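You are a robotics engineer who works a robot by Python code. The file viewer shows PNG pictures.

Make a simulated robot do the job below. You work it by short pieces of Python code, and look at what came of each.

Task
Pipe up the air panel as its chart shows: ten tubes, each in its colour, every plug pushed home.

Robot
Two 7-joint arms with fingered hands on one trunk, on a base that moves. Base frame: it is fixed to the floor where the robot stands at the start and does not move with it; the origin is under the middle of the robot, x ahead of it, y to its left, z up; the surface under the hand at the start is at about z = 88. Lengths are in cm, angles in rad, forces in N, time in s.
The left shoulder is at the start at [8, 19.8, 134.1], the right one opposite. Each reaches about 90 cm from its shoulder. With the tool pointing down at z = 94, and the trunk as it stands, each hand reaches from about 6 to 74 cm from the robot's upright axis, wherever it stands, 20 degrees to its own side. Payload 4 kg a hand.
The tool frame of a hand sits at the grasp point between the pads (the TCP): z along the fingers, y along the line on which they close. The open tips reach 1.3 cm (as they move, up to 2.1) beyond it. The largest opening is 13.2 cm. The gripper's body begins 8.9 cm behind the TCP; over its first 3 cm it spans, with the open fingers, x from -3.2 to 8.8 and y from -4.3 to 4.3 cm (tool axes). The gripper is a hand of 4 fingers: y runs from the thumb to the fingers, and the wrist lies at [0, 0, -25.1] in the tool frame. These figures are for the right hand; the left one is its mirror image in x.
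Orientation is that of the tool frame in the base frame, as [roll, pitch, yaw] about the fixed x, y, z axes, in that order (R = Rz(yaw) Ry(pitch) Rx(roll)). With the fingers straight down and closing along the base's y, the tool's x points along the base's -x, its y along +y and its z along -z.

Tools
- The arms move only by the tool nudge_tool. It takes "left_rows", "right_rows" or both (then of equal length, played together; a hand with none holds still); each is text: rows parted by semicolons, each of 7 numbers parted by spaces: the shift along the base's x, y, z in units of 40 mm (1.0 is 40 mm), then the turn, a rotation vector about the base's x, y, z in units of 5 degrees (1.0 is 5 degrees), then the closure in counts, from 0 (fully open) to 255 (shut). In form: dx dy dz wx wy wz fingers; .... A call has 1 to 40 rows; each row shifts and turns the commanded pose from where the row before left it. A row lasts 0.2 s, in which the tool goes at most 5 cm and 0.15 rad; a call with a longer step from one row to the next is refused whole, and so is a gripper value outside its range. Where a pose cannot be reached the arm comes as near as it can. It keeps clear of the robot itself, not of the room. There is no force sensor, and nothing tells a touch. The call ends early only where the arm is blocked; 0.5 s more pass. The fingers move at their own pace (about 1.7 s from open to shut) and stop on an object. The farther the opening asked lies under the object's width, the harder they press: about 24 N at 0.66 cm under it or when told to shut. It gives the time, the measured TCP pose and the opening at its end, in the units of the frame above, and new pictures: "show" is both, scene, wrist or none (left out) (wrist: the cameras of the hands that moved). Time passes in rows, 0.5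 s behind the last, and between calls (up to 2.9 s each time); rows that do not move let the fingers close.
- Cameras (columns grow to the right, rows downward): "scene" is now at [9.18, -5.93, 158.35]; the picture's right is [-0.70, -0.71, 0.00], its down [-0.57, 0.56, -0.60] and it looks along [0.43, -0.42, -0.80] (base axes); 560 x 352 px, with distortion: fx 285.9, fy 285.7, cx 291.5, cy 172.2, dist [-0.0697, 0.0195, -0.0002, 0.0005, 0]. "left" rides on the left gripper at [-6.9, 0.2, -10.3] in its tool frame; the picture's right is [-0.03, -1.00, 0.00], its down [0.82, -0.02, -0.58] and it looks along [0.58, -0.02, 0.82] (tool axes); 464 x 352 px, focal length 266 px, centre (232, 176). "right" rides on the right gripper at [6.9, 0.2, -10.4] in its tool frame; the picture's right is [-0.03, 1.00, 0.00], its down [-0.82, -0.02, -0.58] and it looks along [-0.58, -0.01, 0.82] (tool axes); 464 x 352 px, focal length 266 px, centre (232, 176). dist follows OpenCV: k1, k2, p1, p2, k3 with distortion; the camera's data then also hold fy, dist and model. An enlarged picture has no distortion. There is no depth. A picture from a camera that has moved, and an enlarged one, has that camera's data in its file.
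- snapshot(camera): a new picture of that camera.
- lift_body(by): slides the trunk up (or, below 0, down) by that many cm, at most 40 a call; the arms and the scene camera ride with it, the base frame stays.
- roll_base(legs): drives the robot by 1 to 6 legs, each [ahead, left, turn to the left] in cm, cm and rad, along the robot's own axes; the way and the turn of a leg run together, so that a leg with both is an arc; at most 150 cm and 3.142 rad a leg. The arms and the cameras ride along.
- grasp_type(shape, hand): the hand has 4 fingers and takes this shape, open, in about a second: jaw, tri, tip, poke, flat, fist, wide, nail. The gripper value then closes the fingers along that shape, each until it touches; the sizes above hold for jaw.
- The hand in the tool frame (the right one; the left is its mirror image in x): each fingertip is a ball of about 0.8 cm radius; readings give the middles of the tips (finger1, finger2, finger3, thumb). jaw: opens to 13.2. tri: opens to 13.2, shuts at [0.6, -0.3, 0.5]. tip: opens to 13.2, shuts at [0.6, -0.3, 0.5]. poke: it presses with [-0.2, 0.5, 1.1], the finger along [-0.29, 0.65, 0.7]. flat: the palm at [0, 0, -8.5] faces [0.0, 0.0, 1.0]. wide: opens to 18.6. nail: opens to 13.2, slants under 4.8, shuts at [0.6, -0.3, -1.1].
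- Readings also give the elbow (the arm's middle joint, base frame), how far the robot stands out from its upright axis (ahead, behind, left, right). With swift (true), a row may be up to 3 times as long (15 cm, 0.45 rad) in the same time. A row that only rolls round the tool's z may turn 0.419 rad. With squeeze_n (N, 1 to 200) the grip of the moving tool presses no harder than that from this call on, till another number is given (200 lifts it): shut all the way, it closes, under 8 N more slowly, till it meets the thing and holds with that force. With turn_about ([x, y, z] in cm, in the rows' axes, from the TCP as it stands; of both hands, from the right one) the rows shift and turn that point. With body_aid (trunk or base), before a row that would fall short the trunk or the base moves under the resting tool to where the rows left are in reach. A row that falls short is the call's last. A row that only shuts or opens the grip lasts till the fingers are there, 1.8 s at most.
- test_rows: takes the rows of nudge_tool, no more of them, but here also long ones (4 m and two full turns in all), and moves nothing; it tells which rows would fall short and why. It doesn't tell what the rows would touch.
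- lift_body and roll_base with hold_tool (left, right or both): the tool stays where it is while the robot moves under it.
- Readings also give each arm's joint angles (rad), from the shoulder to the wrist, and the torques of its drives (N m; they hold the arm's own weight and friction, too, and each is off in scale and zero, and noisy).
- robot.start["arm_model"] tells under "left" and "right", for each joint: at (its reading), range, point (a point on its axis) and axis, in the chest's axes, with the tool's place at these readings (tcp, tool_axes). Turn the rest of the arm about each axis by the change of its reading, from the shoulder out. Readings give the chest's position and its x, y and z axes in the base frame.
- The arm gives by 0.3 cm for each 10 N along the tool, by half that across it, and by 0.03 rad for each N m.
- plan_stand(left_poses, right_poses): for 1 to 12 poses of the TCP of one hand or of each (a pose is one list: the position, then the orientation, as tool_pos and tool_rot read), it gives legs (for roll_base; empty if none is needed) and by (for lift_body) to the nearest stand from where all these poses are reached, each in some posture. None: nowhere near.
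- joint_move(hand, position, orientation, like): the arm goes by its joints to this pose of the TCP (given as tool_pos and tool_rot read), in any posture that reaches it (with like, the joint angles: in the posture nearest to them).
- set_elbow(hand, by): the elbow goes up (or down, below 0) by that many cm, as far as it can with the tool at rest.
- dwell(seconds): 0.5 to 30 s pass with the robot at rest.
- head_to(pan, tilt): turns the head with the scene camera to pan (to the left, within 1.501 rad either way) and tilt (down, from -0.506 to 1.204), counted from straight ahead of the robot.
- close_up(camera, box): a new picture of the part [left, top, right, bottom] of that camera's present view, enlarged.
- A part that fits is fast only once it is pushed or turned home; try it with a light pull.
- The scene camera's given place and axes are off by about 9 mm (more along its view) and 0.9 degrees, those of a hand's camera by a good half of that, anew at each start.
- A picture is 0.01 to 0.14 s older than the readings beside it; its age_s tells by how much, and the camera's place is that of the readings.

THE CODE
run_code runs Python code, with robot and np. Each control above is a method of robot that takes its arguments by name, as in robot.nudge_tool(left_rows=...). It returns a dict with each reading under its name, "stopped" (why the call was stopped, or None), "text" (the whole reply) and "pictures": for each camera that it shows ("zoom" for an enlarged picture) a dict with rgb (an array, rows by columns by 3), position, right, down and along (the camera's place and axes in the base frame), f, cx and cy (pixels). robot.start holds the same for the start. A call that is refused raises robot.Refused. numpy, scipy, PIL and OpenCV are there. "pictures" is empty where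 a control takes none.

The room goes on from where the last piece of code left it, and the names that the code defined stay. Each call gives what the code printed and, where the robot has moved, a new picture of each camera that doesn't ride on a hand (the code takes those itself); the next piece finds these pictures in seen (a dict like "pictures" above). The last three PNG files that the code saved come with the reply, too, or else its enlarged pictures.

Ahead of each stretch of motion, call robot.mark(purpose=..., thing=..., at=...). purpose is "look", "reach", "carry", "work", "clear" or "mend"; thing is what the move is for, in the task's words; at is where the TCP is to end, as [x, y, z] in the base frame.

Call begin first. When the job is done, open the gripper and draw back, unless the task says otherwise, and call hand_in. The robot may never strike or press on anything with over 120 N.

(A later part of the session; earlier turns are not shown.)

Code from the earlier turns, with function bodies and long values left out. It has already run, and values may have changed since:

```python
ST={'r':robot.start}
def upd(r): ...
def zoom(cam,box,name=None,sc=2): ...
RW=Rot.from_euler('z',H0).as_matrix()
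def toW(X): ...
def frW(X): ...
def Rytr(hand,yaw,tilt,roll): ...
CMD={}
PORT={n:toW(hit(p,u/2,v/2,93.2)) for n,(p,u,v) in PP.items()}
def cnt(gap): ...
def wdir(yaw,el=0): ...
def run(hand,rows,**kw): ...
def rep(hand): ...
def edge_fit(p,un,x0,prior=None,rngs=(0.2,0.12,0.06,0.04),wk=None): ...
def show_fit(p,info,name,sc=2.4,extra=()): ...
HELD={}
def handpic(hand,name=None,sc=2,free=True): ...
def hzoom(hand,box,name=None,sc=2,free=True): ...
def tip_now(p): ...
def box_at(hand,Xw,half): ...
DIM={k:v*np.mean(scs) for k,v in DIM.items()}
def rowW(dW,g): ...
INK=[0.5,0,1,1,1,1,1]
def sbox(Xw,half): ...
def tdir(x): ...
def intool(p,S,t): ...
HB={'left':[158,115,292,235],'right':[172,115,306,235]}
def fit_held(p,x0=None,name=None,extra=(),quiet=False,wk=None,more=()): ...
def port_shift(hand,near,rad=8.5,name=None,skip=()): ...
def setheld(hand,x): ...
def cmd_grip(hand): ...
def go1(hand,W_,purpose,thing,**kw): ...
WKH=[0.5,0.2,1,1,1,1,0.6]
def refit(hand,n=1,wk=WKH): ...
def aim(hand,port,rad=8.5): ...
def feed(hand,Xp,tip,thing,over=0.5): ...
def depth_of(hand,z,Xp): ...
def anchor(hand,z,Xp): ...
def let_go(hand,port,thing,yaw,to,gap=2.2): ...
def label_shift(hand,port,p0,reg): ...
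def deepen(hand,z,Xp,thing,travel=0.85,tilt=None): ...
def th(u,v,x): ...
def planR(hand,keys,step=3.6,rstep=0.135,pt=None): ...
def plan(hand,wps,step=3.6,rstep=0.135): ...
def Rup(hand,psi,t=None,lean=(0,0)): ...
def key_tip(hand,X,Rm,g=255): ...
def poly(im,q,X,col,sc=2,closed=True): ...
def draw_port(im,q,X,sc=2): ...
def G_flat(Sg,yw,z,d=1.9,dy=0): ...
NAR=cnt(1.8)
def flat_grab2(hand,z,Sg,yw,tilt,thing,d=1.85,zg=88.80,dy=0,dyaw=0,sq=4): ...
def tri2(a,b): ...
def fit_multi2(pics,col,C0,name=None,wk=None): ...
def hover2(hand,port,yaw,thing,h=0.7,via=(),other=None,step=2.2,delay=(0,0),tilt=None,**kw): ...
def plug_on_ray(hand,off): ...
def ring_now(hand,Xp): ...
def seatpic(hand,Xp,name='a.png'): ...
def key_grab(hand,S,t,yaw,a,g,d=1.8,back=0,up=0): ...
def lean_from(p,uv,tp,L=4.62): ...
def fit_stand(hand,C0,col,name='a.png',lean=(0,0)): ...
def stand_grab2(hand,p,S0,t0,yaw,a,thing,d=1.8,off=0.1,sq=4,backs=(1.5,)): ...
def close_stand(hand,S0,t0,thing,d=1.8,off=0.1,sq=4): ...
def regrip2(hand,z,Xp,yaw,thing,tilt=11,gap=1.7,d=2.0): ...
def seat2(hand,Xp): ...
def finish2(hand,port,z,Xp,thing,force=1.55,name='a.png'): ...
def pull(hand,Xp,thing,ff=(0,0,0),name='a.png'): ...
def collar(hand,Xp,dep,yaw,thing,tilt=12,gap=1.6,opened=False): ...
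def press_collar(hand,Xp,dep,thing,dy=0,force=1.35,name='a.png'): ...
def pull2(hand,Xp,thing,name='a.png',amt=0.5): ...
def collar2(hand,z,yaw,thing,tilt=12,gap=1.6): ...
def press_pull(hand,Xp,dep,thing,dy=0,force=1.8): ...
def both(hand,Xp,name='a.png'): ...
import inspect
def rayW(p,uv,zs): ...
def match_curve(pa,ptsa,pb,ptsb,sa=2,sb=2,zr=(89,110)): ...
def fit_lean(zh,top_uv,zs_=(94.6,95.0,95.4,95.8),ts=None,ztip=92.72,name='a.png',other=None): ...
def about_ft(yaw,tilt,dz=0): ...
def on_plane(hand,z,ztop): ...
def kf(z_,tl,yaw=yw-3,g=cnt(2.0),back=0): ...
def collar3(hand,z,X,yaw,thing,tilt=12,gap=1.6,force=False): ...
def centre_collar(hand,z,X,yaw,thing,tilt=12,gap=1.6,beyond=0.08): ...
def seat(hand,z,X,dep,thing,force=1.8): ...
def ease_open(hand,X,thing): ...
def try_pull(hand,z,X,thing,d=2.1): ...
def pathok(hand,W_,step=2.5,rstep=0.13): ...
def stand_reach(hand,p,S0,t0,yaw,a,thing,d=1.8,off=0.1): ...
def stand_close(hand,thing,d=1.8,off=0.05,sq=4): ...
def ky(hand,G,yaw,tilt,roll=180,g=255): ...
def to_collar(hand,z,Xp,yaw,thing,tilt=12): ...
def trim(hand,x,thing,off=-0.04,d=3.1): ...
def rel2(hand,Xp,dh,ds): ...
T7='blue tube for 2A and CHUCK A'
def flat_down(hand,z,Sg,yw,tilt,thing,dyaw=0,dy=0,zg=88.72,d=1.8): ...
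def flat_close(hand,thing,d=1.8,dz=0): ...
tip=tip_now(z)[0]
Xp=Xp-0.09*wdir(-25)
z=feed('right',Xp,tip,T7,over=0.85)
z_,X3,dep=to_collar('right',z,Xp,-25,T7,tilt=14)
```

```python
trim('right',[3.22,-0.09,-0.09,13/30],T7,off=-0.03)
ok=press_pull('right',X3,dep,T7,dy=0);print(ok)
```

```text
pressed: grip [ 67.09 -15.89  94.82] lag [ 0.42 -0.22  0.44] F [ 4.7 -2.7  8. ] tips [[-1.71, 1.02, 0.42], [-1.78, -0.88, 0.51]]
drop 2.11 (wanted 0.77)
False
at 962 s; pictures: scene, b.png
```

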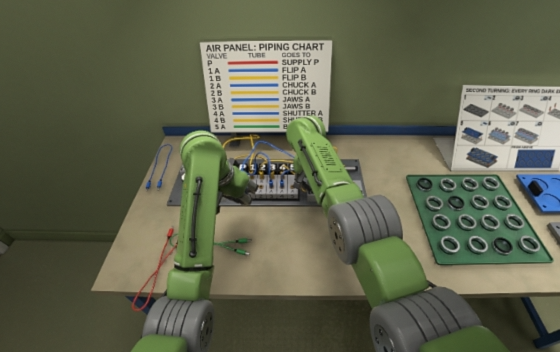

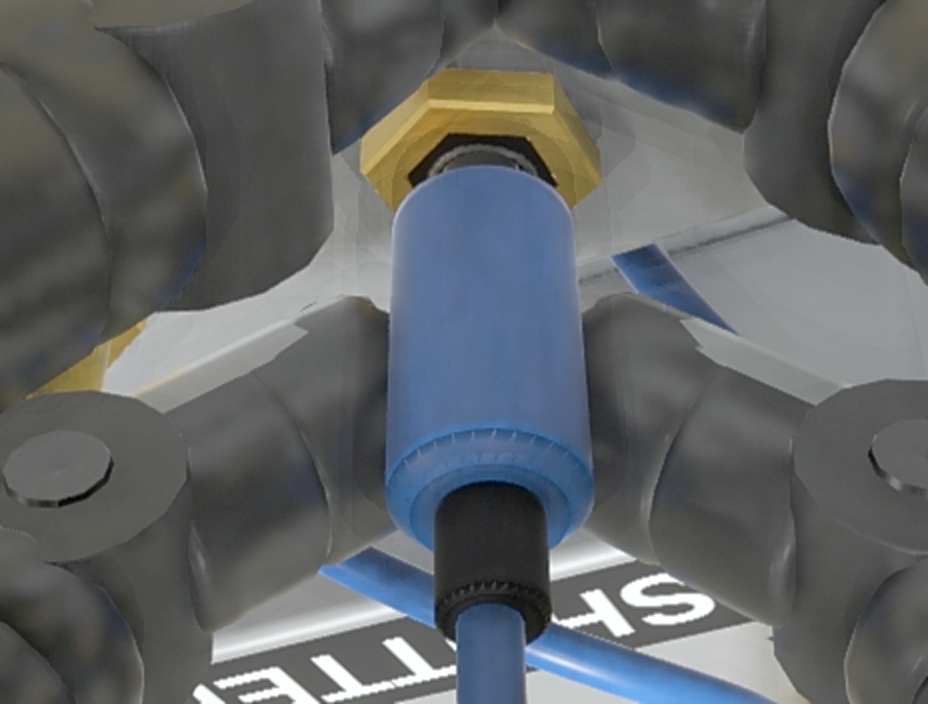

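```python
robot.mark(purpose='mend',thing=T7,at=list(frW(X3+[0,0,3.6]).round(1)))
run('right',[rowW([0.1,0,0.4],255),rowW([0,0,0],cnt(1.7))]);z=hzoom('right',[HB['right'][0],115,HB['right'][2],250],free=False);fit_held(z,[1.6,-0.4,0,12/30,0],wk=INK)
zt,(X4,uv,sc)=ring_now('right',X3);print(X4-X3,sc);X3=X4 if sc>0.9 else X3;dep=anchor('right',z,X3)
z_,X3,dep=centre_collar('right',z,X3,-25,T7,tilt=14,beyond=-0.1)
```

```text
right held: d 1.32 off 0.01 y -0.01 a 23.4 b -0.3 q 0.58
[-0.04  0.15  0.  ] 1.3483890295028687
in tool: d 1.41 off 0.16 y -0.01 a 23.4 b -0.3
anchored by 0.18, depth 1.19
right t 966.0 grip [ 67.11 -15.79  96.34] ytr [-25.7  14.2 180.6] gap 1.55 meas-cmd [ 0.05  0.02 -0.06] tq [-0.42, 23.22, 12.22, 6.33, -0.11, 0.15, -0.01]
in tool: d 3.13 off 0.04 y 0.03 a 23.4 b -0.3
right held: d 3.06 off -0.04 y 0.01 a 17.5 b -0.4 q 0.65
in tool: d 2.93 off -0.17 y 0.01 a 17.5 b -0.4
anchored by -0.19, depth 1.01
[ 66.71 -15.68  93.13] 1.0 (array([ 66.66, -15.65,  92.12]), array([-0.06,  0.02, -1.  ]))
at 966 s; pictures: scene, c.png
```

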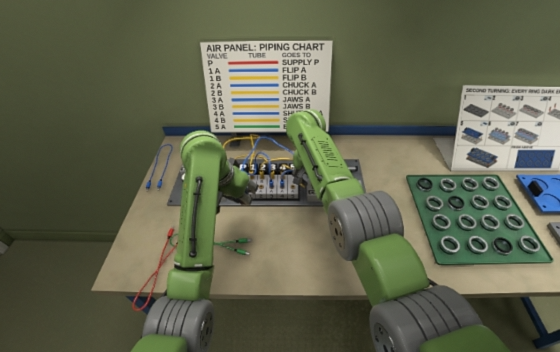

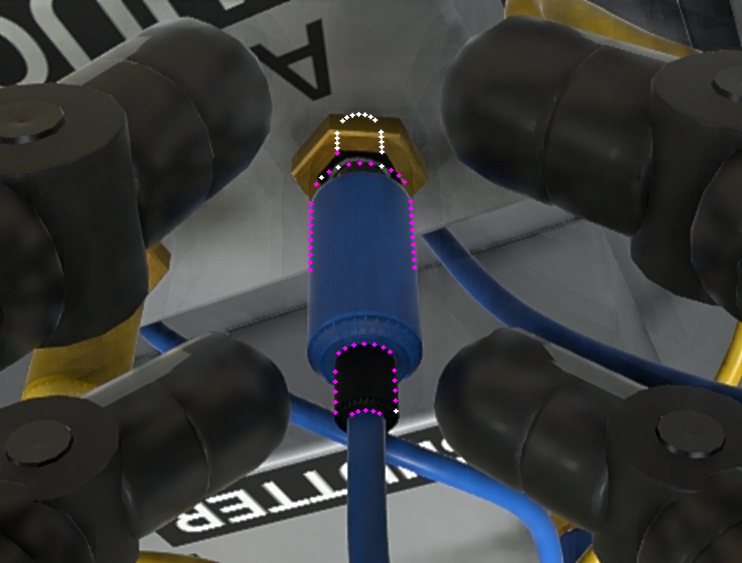

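```python
def fit_up(hand,z,X,deps=(0.5,0.8,1.1),name='c.png'):
    """fit of a plug that stands in the port: its axis passes through the mouth, and it leans little"""
    def un(x): t=tdir(np.array(x[1:3]));return frW(X+[x[3],x[4],0]-(1.28-x[0])*t),RW@t,DIM
    best=None
    for d0 in deps:
        x,info=edge_fit(z,un,np.array([d0,0,0,0,0.]),prior=lambda x:np.array([x[1]/0.03,x[2]/0.06,x[3]/0.03,x[4]/0.06]),wk=INK)
        sc=(info['w']/(1+(info['res']/np.maximum(info['w'],0.05)/1.5)**2)).sum()/np.array(INK)[info['K']].sum()
        if best is None or sc>best[0]: best=(sc,x,info)
    sc,x,info=best;t=tdir(x[1:3]);S=X+[x[3],x[4],0]-(1.28-x[0])*t;setheld(hand,intool(z,S,t));HELD[hand]['q']=sc;print('depth %.2f'%x[0],'axis',t,'shift',x[3:],'q %.2f'%sc)
    if name: show_fit(z,info,name,sc=1.6)
    return x[0]
dep=fit_up('right',z_,X3)
```

```text
in tool: d 2.88 off -0.25 y 0.01 a 13.5 b -0.4
depth 0.98 axis [ 0.01 -0.02 -1.  ] shift [ 0.15 -0.05] q 0.76
at 966 s; pictures: c.png
```

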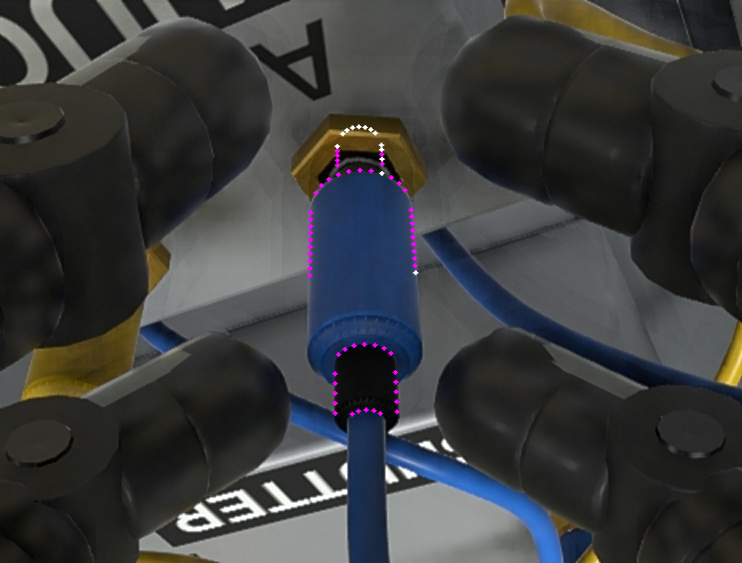

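```python
src=inspect.getsource(press_collar).replace('ff=np.array([-0.15,0,0])','ff=np.array([-FFU,0,0])');exec(src,globals());PCSRC=src
src=inspect.getsource(pull2).replace('[0.15,0,e[2]+amt]','[FFU,0,e[2]+amt]');exec(src,globals());P2SRC=src
FFU=0.3
trim('right',[2.8,-0.33,0.0,13/30],T7,off=0.02)
z_=hzoom('right',[HB['right'][0],105,HB['right'][2],235],free=False);zt,(X4,uv,sc)=ring_now('right',X3);print(X4-X3,sc);X3=X4 if sc>0.9 else X3;dep=fit_up('right',z_,X3);dep=anchor('right',z_,X3)
```

```text
[-0.05  0.07  0.  ] 1.043160080909729
in tool: d 3.13 off 0.05 y 0.10 a 12.8 b -0.5
depth 0.87 axis [ 0.02 -0.02 -1.  ] shift [ 0.08 -0.01] q 0.75
in tool: d 3.05 off -0.03 y 0.10 a 12.8 b -0.5
anchored by -0.11, depth 0.79
at 967 s; pictures: scene, c.png
```

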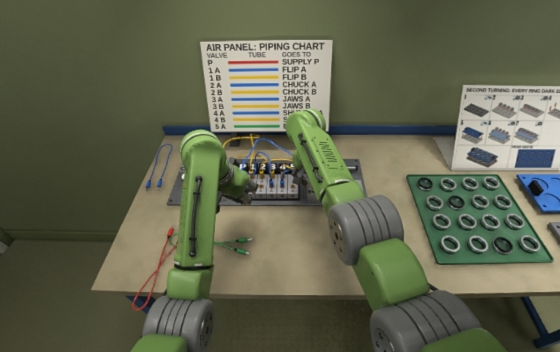

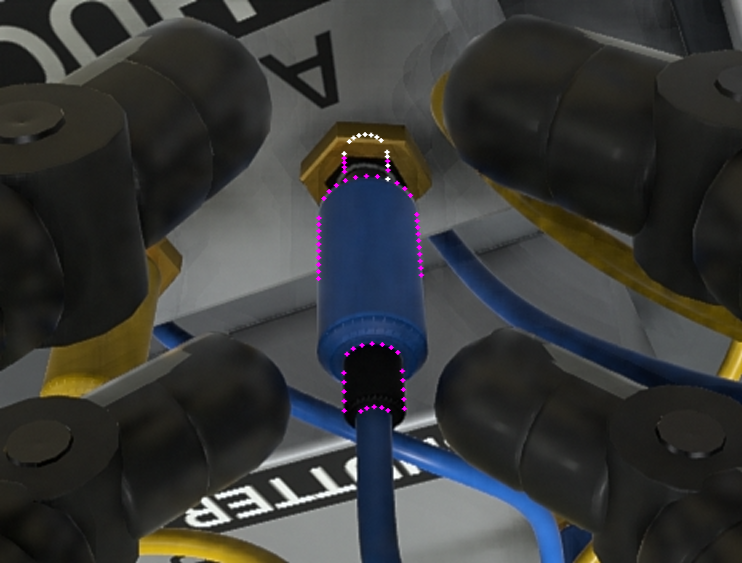

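```python
ok=press_pull('right',X3,dep,T7,dy=0.08);print(ok)
```

```text
pressed: grip [ 66.72 -15.68  95.88] lag [ 0.37 -0.11  1.34] F [ 3.8 -3.4 18.7] tips [[-1.81, 0.97, 0.59], [-1.83, -0.86, 0.48]]
drop 0.91 (wanted 0.49)
pull: grip [ 66.75 -15.67  96.12] rise 0.24 lag [ 0.1  -0.11 -0.21] F [ 1.6 -1.  -2.8]
True
at 973 s; pictures: scene, b.png, a.png
```

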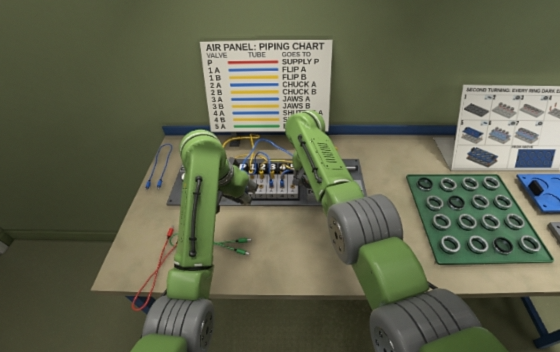

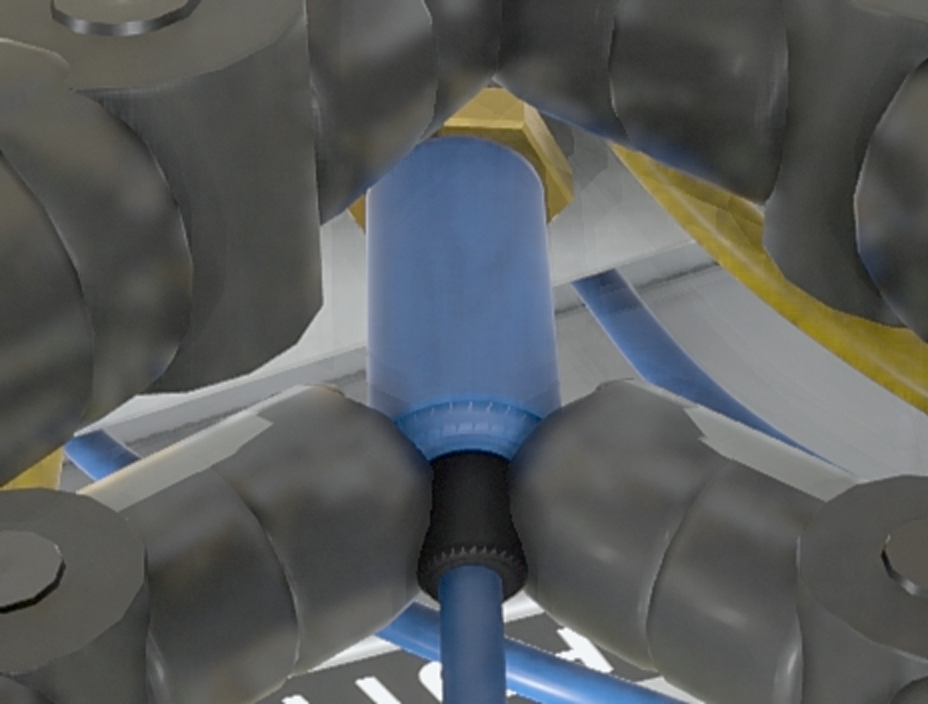

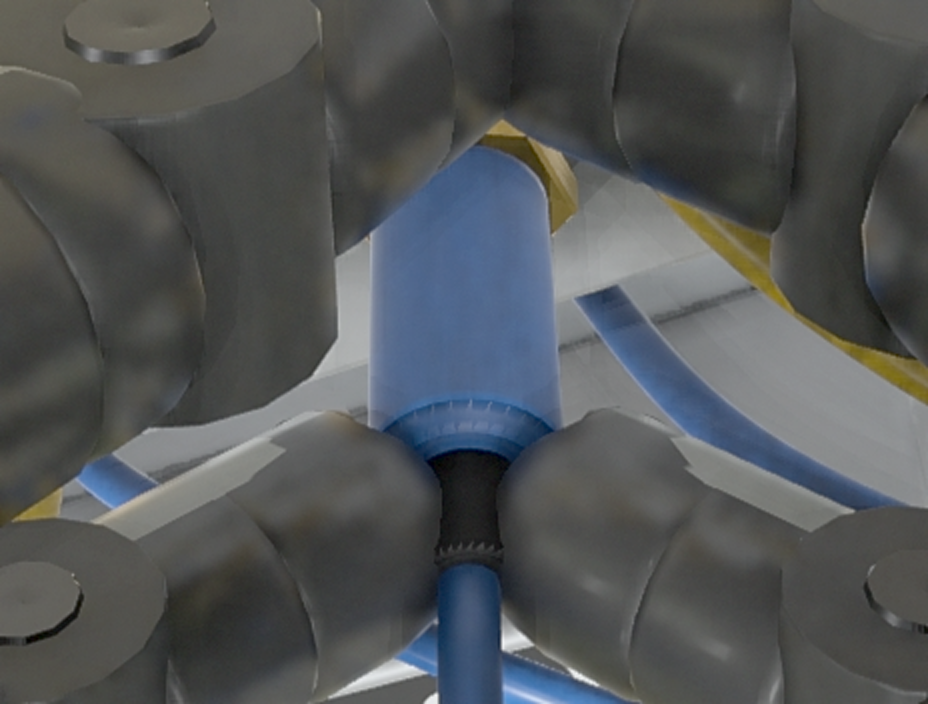

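```python
W_=let_go('right','CA',T7,-25,np.array([58,-18,104.]),gap=1.9);seatpic('right',X3);handpic('right','b.png',2,free=False);zs=zoom('scene',sbox(np.array([67,-11,96.]),8),'c.png',2)
```

```text
-0.6527946208395444 208.22404587601372
at 975 s; pictures: scene, a.png, b.png, c.png
```

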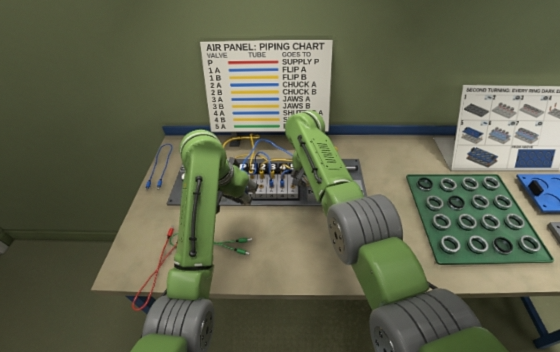

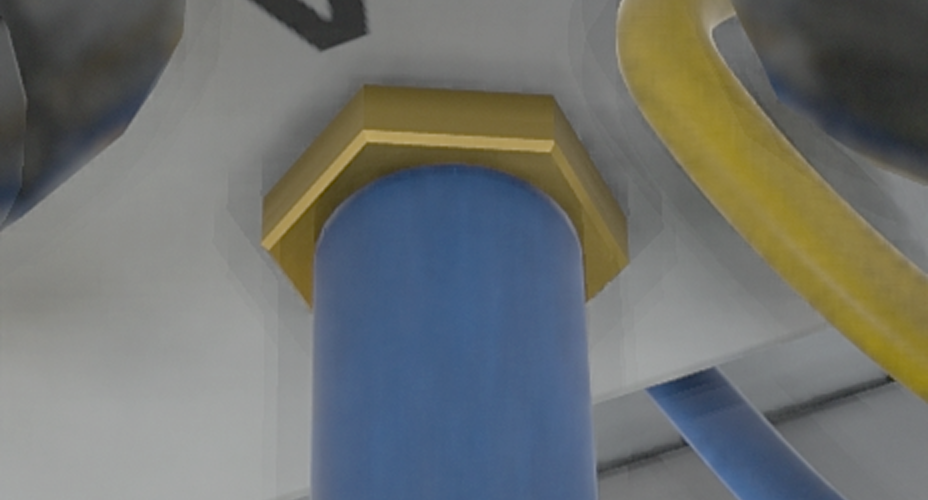

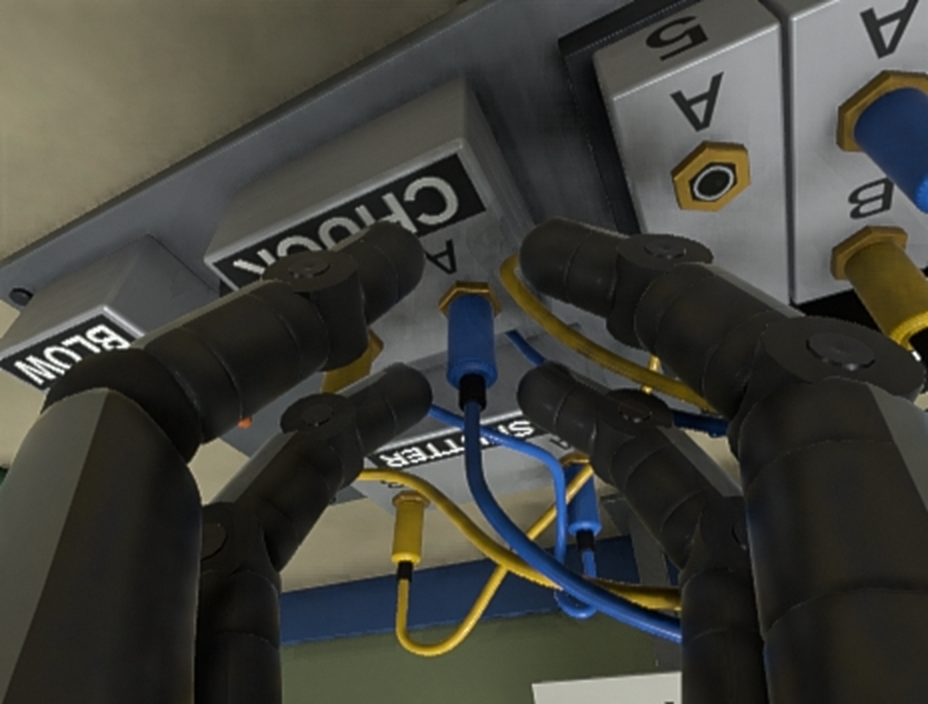

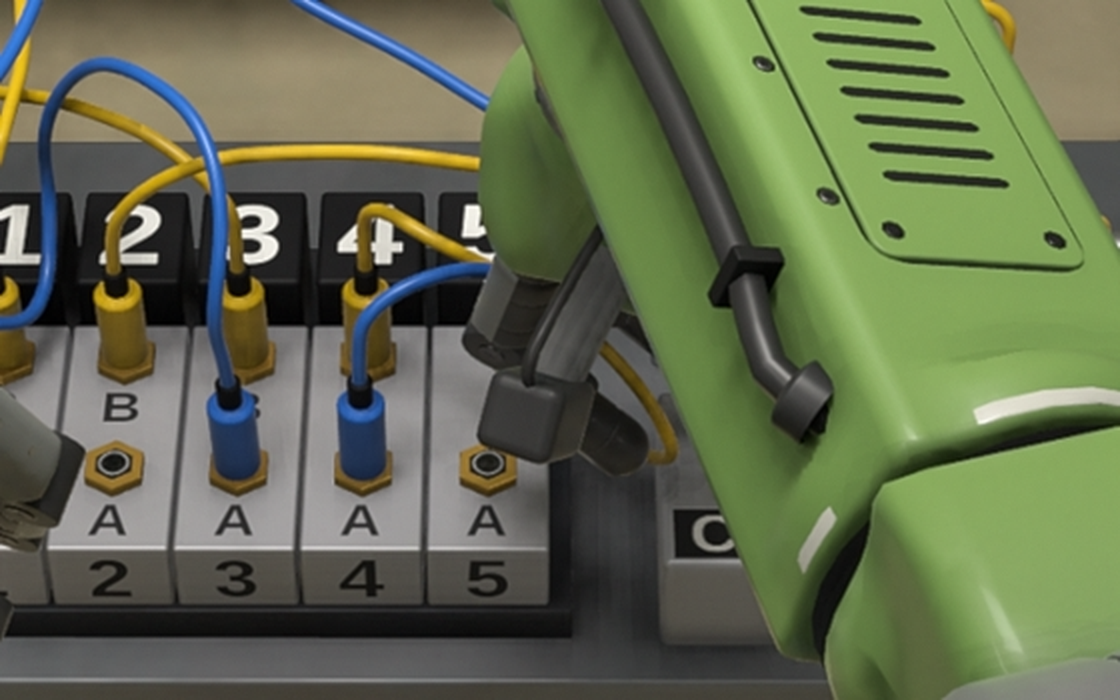

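```python
z=refit('left');print(ST['r']['left_fingertips'][1:3]);plug_on_ray('left',0.1);g=cmd_grip('right')
R_=[ky('right',g-1.3*wdir(-25)+[0,0,1.4],-25,14,180,cnt(1.9)),ky('right',g-4.5*wdir(-25)+[0,-0.5,5],-18,16,180,cnt(2.0)),ky('right',[58,-19,105],10,20,180,cnt(2.1))]
r=hover2('left','2A',-28,T7,other=R_,delay=(2,0),via=[[61.5,2.5,100.5]])
Xp,tip,t,ok=aim('left','2A',rad=8);both('left',Xp,'a.png');handpic('left','b.png',2);print(ST['r']['left_fingertips'][1:3])
```

```text
left held: d 2.00 off 0.54 y -0.06 a 30.1 b 4.3 q 0.74
[[1.8, 1.26, 0.5], [1.86, -1.33, 0.48]]
left t 977.5 grip [65.68  1.19 96.72] ytr [-17.8  30.4 188.9] gap 0.26 meas-cmd [ 0.14  0.01 -0.16] tq [0.14, 15.65, 10.91, 6.61, 0.3, 0.46, 0.03]
right t 977.5 grip [ 57.96 -19.13 105.11] ytr [ 10.4  20.  179.6] gap 1.98 meas-cmd [-0.04 -0.13  0.11] tq [-0.43, 15.77, 12.71, 5.54, -0.02, 0.16, 0.04]
left held: d 1.67 off -0.17 y -0.03 a 22.0 b 3.8 q 0.68
[('P', array([ 0.01, -0.09])), ('1A', array([ 0.02, -0.05]))]
tip-port [0.3  0.01 0.68] axis [ 0.13 -0.05 -0.99] ports seen
[[1.8, 1.26, 0.5], [1.86, -1.33, 0.48]]
at 978 s; pictures: scene, a.png, b.png
```

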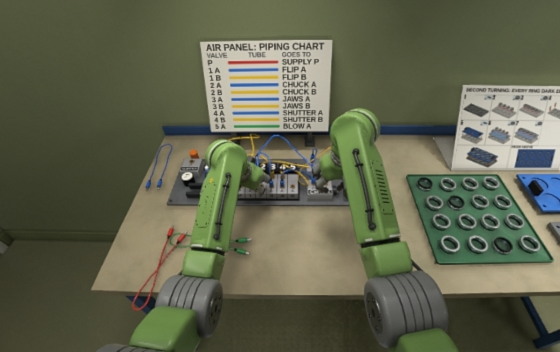

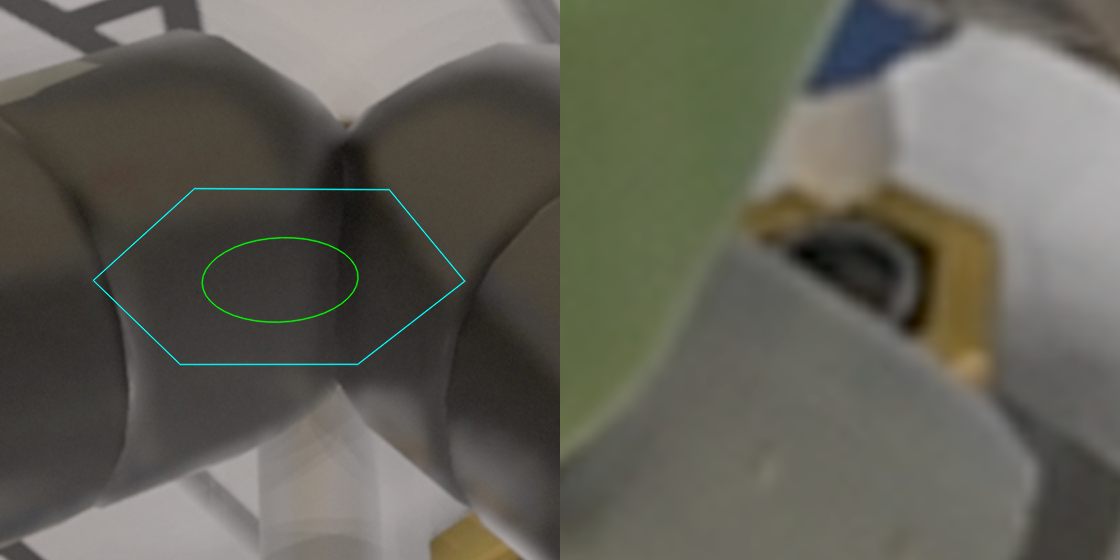

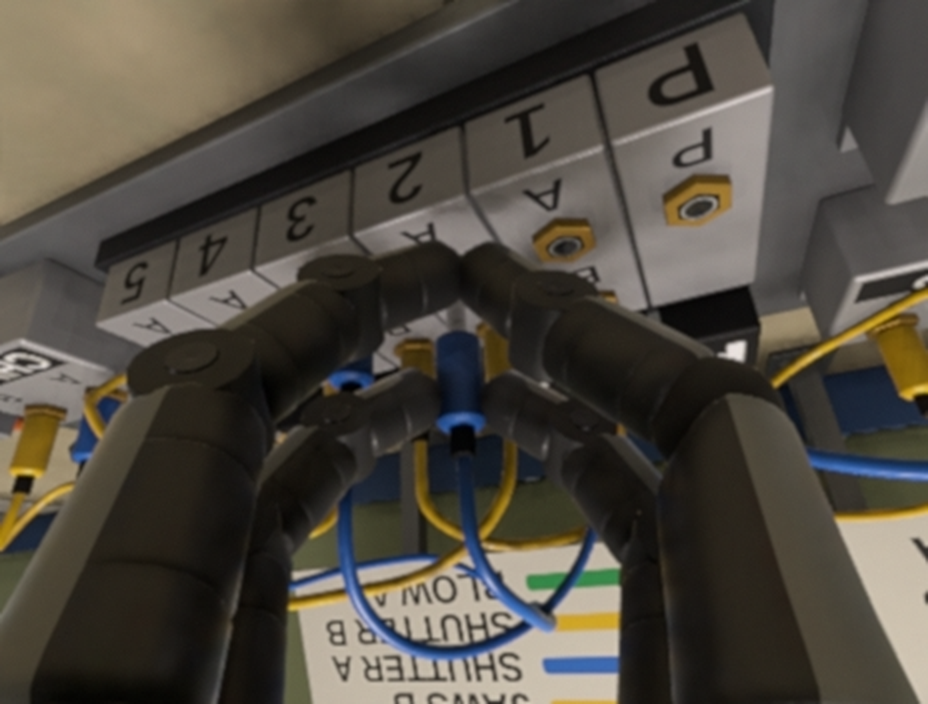

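```python
z=hzoom('left',[HB['left'][0]+14,140,HB['left'][2]-14,240],free=False)
for a0 in (20,26,32):
    fit_held(z,[1.85,0.15,-0.05,a0/30,4/30],'a.png' if a0==20 else 'b.png',wk=WKH)
print(WKH,INK)
```

```text
left held: d 1.93 off 0.33 y -0.06 a 27.4 b 3.7 q 0.75
left held: d 1.93 off 0.33 y -0.06 a 27.4 b 3.7 q 0.75
left held: d 1.93 off 0.33 y -0.06 a 27.4 b 3.7 q 0.75
[0.5, 0.2, 1, 1, 1, 1, 0.6] [0.5, 0, 1, 1, 1, 1, 1]
at 978 s; pictures: a.png, b.png
```

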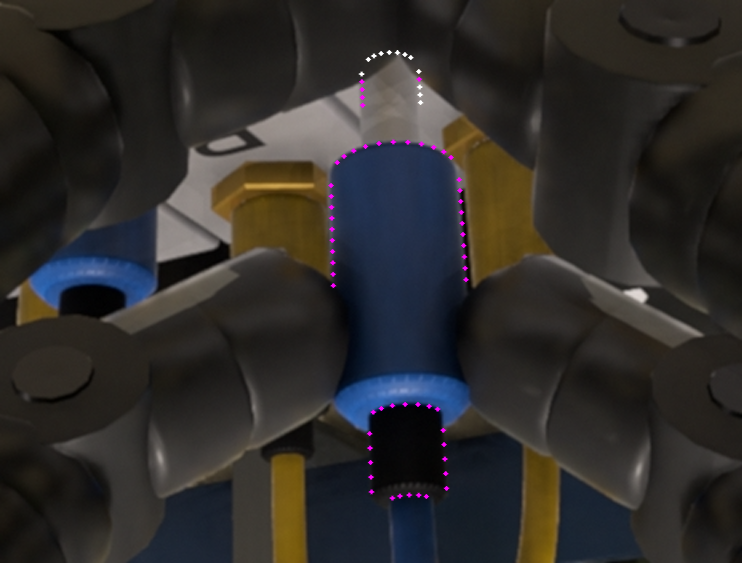

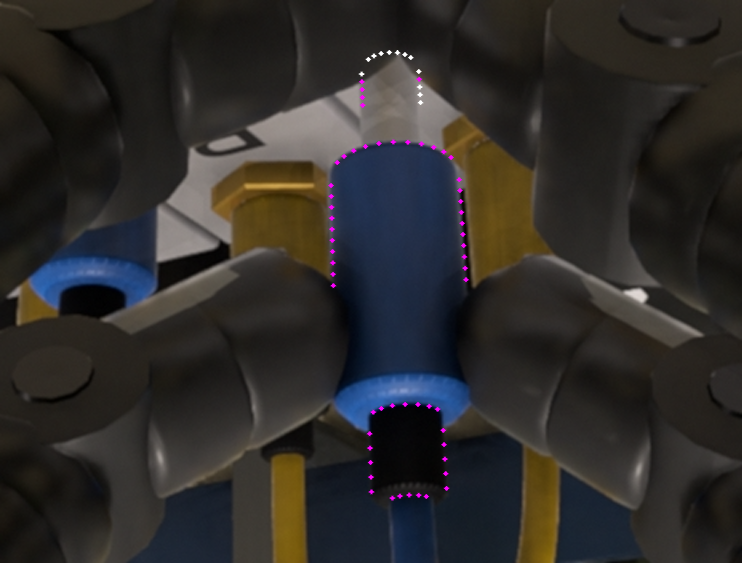

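```python
plug_on_ray('left',0.12);x=HELD['left']['x'].copy();x[3]=25.5/30;setheld('left',x);print(x)
p=handpic('left');tip,t=tip_now(p);print(tip-Xp,t)
Rm=Rup('left',-28+180);k=key_tip('left',Xp+[0,0,0.45],Rm);e=toW(p['P'])-toW(CMD['left'][0]);print(e)
go1('left',[(k[0]-e*0.7,k[1],255)],'carry',T7,step=0.6,rstep=0.06)
sh,p=port_shift('left','2A',rad=8);Xp=PORT['2A']+sh;tip,t=tip_now(p);print(tip-Xp,t);both('left',Xp,'a.png')
```

```text
[ 1.81  0.12 -0.06  0.85  0.12]
[ 0.42 -0.01  0.56] [ 0.08 -0.02 -1.  ]
[ 0.18  0.01 -0.12]
left t 978.4 grip [65.56  1.29 96.67] ytr [-18.4  25.8 188.9] gap 0.26 meas-cmd [ 0.16  0.18 -0.08] tq [-0.41, 16.82, 11.34, 6.31, 0.33, 0.26, 0.03]
[('P', array([-0.04, -0.03])), ('1A', array([-0.03, -0.01]))]
[0.   0.01 0.52] [ 0.  0. -1.]
at 978 s; pictures: scene, a.png
```

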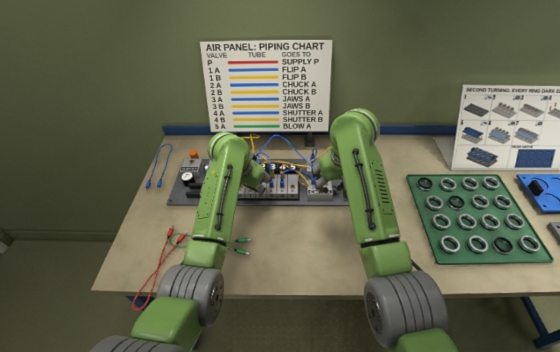

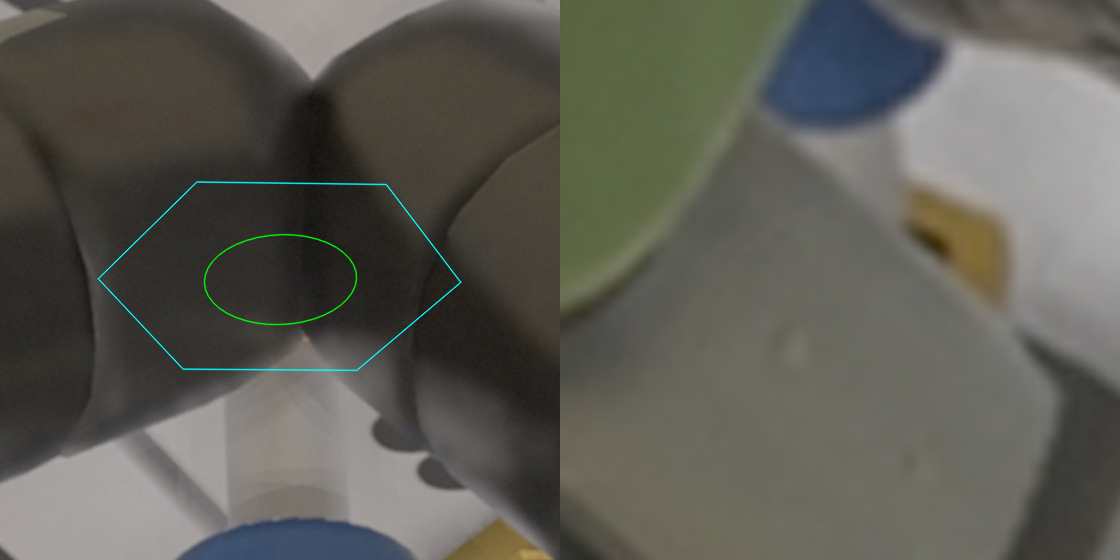

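```python
z=feed('left',Xp,tip,T7,over=0.8);rep('left');print(ST['r']['left_fingertips'][1:3]);both('left',Xp,'a.png')
```

```text
left held: d 1.91 off 0.53 y -0.06 a 30.4 b 2.8 q 0.75
t 979.7 F [-0.4  0.2  3.5] tip-port [ 0.21 -0.05 -0.87] axis [-0.07  0.05 -1.  ]
left t 979.7 grip [65.55  1.17 95.51] ytr [-18.6  25.9 188.6] gap 0.29 meas-cmd [0.16 0.07 0.07] tq [0.24, 15.17, 9.06, 5.05, 0.44, 0.02, 0.01]
[[1.77, 1.06, 0.49], [1.86, -1.33, 0.48]]
at 980 s; pictures: scene, a.png
```

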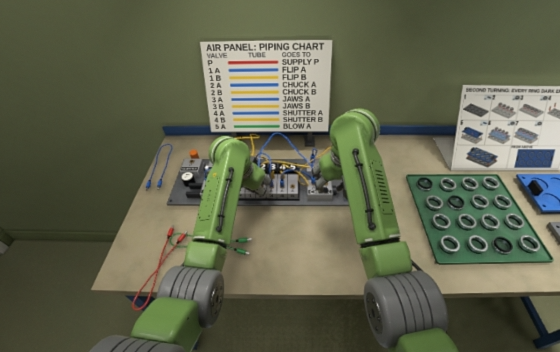

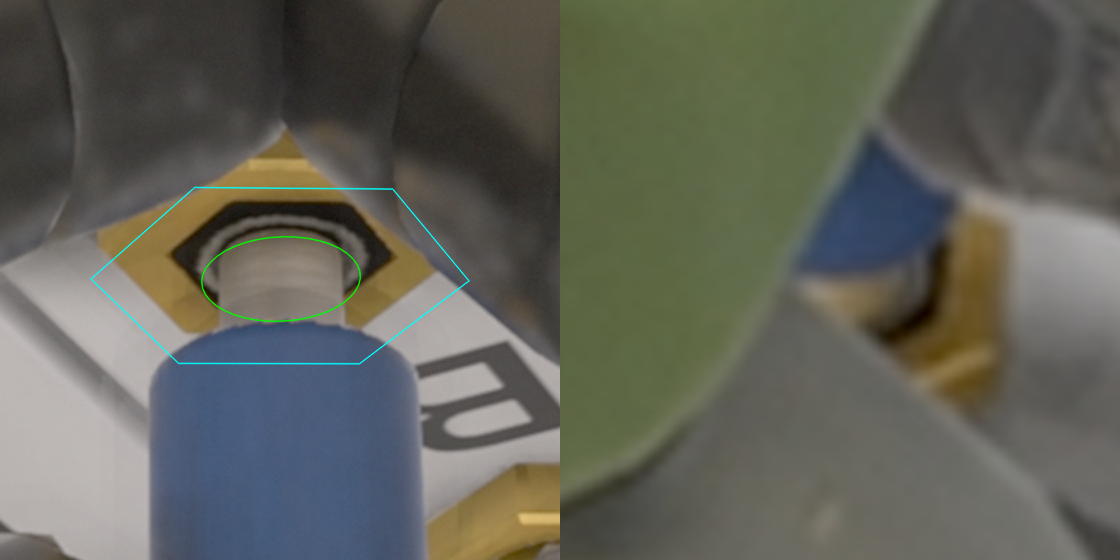

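```python
def to_collar2(hand,z,Xp,yaw,thing,tilt=12,gap=1.6,dep=None):
    zt,(X3,uv,sc)=ring_now(hand,Xp);print('ring',X3-Xp,'%.1f'%sc);X=X3 if sc>0.8 and np.linalg.norm(X3-Xp)<0.33 else Xp;d_=fit_up(hand,z,X,deps=(0.4,0.7),name=None);d_=anchor(hand,z,X);dep=d_ if dep is None else dep
    e=z['P']-CMD[hand][0];G=X+[0,0,4.4-dep]-0.04*wdir(yaw)-np.r_[(RW.T@e)[:2],0]*0.5
    robot.mark(purpose='work',thing=thing,at=list(frW(G).round(1)));run(hand,[rowW([0,0,np.clip(e[2],0,0.45)],255),rowW([0,0,0],cnt(gap))])
    if not go1(hand,[(G,Rytr(hand,yaw,tilt,180),cnt(gap))],'work',thing,step=0.7,rstep=0.09): return None,X,dep
    return check_collar(hand,X)
def check_collar(hand,X):
    z=hzoom(hand,[HB[hand][0],105,HB[hand][2],235],free=False);zt,(X3,uv,sc)=ring_now(hand,X);print('ring',X3-X,'%.1f'%sc);X=X3 if sc>0.9 else X;fit_up(hand,z,X);dep=anchor(hand,z,X);return z,X,dep
z_,X3,dep=to_collar2('left',z,Xp,-28,T7,tilt=13)
```

```text
ring [-0.08  0.08  0.  ] 1.1
in tool: d 1.91 off 0.51 y -0.06 a 30.2 b 2.8
depth 0.86 axis [-0.06  0.05 -1.  ] shift [ 0.34 -0.17] q 0.75
in tool: d 1.72 off 0.13 y -0.05 a 30.2 b 2.8
anchored by -0.42, depth 0.65
left t 982.1 grip [65.61  1.21 96.86] ytr [-28.7  12.7 179.1] gap 1.66 meas-cmd [ 0.18 -0.05 -0.01] tq [0.59, 18.88, 11.78, 6.32, 0.3, 0.28, 0.0]
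ring [0.15 0.02 0.  ] 1.2
in tool: d 3.40 off 0.41 y 0.16 a 14.8 b -2.2
depth 0.98 axis [-0.01  0.05 -1.  ] shift [ 0.22 -0.15] q 0.76
in tool: d 3.14 off 0.15 y 0.15 a 14.8 b -2.2
anchored by -0.37, depth 0.72
at 982 s; pictures: scene, c.png
```

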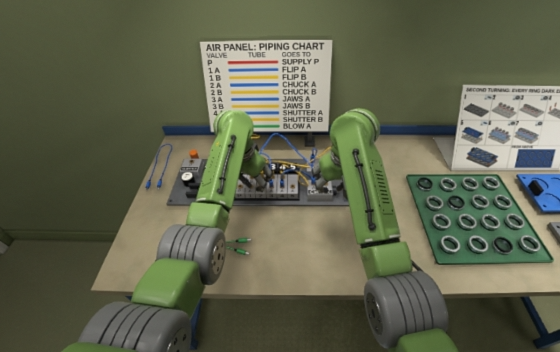

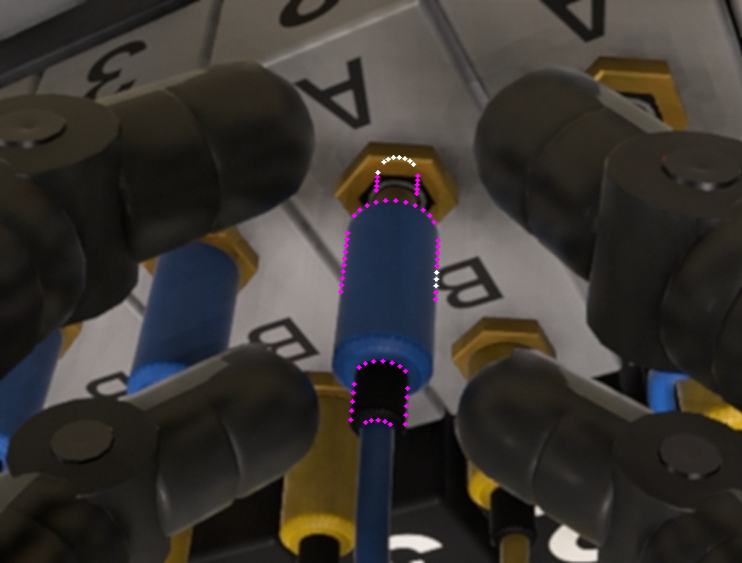

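```python
FFU=0.2
ok=press_pull('left',X3,dep,T7,dy=0.05);print(ok)
```

```text
pressed: grip [65.56  1.26 95.8 ] lag [0.17 0.1  1.25] F [ 3.4  1.4 18.5] tips [[1.78, 0.8, 0.36], [1.84, -0.78, 0.42]]
drop 1.06 (wanted 0.56)
pull: grip [65.47  1.33 96.02] rise 0.22 lag [-0.12  0.17 -0.23] F [ 2.6  0.6 -2. ]
True
at 985 s; pictures: scene, b.png, a.png
```

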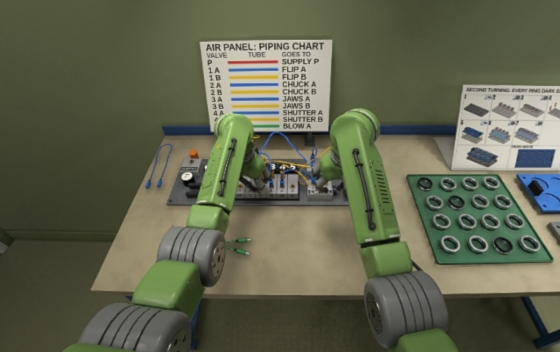

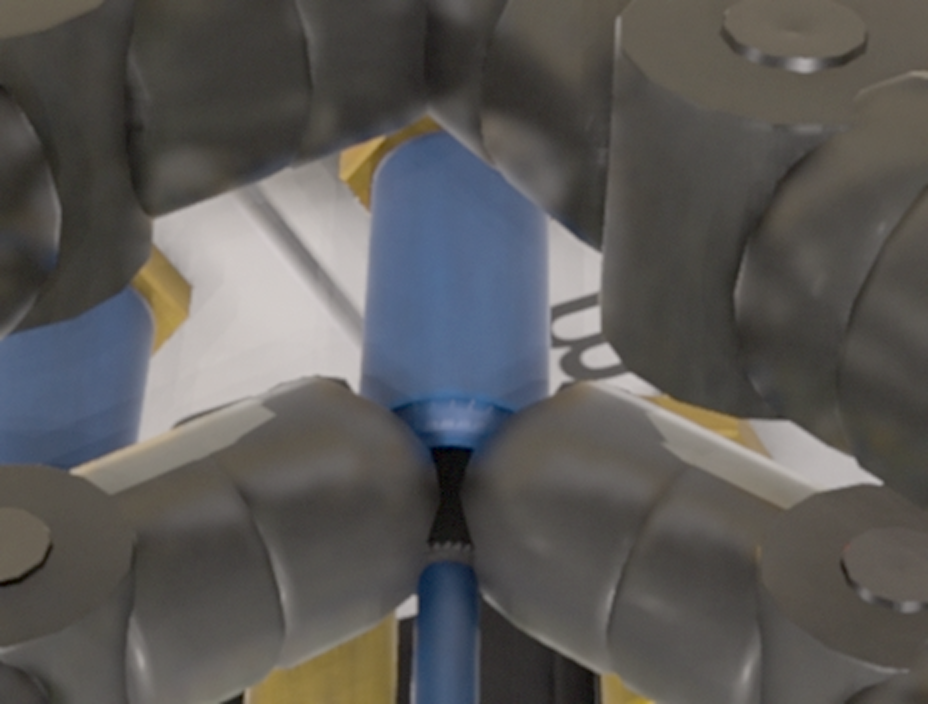

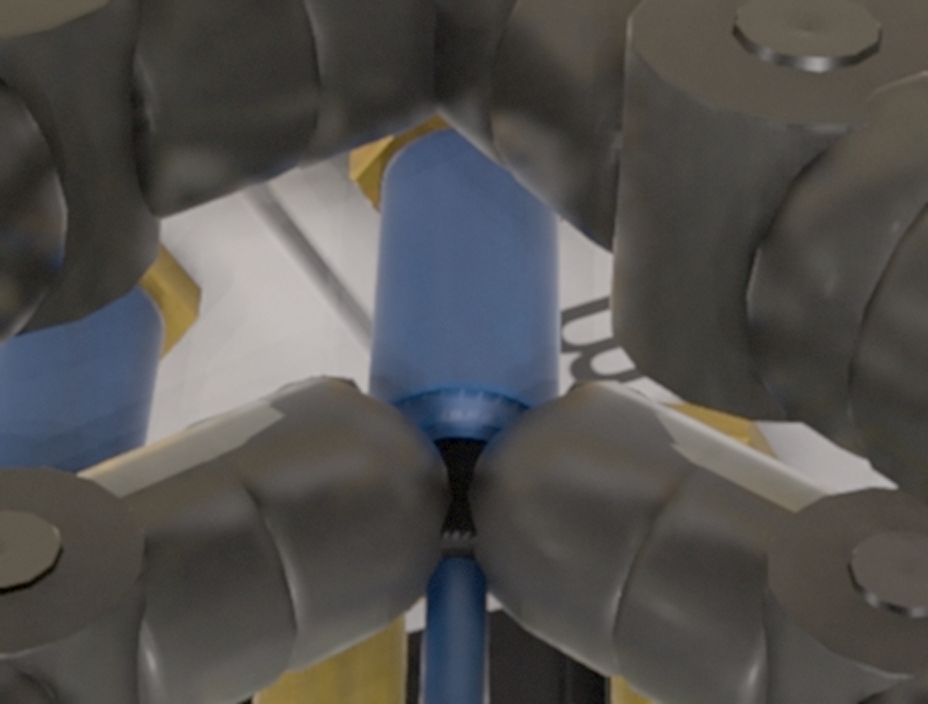

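```python
W_=let_go('left','2A',T7,-28,np.array([58,8,104.]),gap=1.9);seatpic('left',X3);zt=hzoom('left',box_at('left',(PORT['2B']+PORT['3B'])/2+[0,0,0.3],3),'b.png',free=False)
```

```text
-0.6698726149135388 194.09346855399443
at 986 s; pictures: scene, a.png, b.png
```

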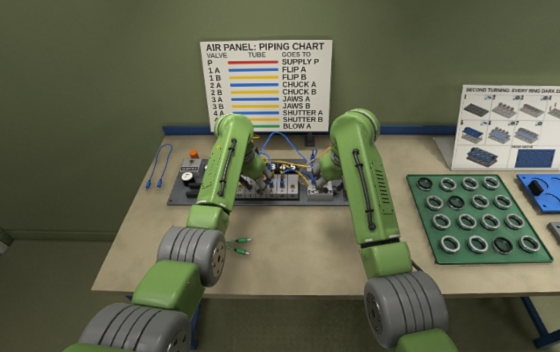

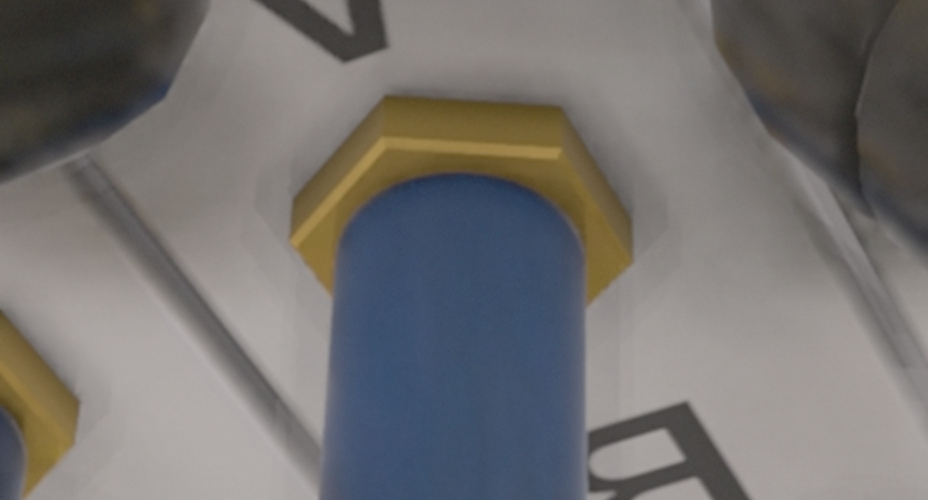

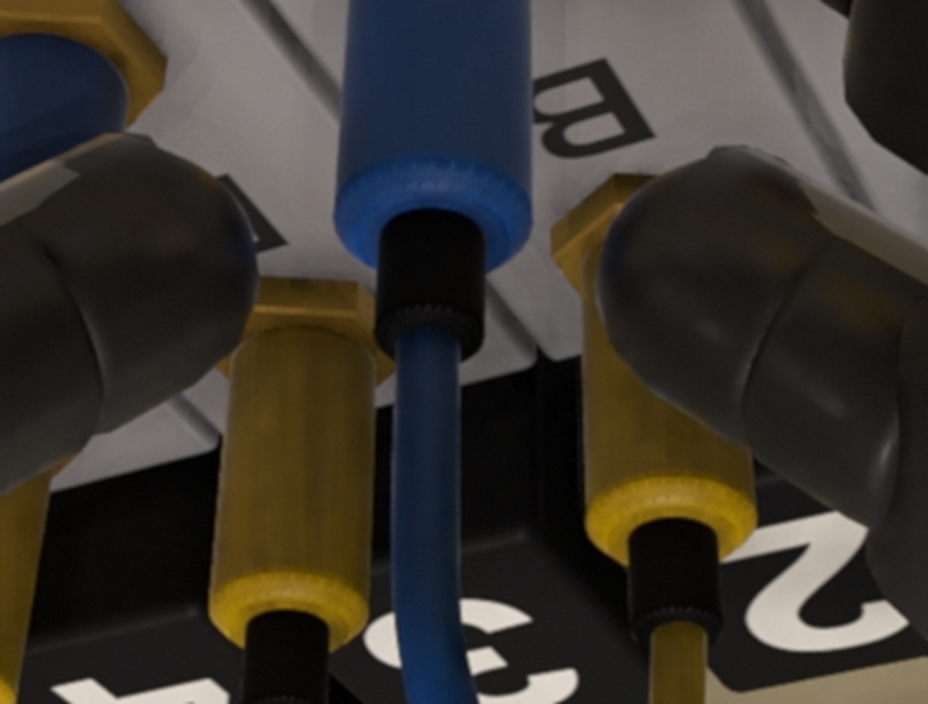

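```python
T8='green tube for 5A and BLOW A';g=cmd_grip('left')
L_=[ky('left',g-1.4*wdir(-28)+[0,0,1.2],-28,14,180,cnt(1.9)),ky('left',g-5*wdir(-28)+[0,0,4.5],-35,18,170,cnt(1.9)),ky('left',[56,8,102],-55,30,130,NAR)]
go1('left',L_,'clear',T7,step=2.0,rstep=0.12)
zs=zoom('scene',sbox(np.array([48,14,88.5]),15),'a.png',2);zz=zoom('scene',sbox(np.array([70,-8,97.]),18),'b.png',2);handpic('left','c.png',2);
```

```text
left t 988.8 grip [ 55.8    7.95 102.02] ytr [-54.3  30.3 130.8] gap 1.8 meas-cmd [-0.2  -0.05  0.01] tq [0.07, 13.7, 10.24, 4.88, 0.73, 0.34, -0.01]
at 989 s; pictures: scene, a.png, b.png, c.png
```

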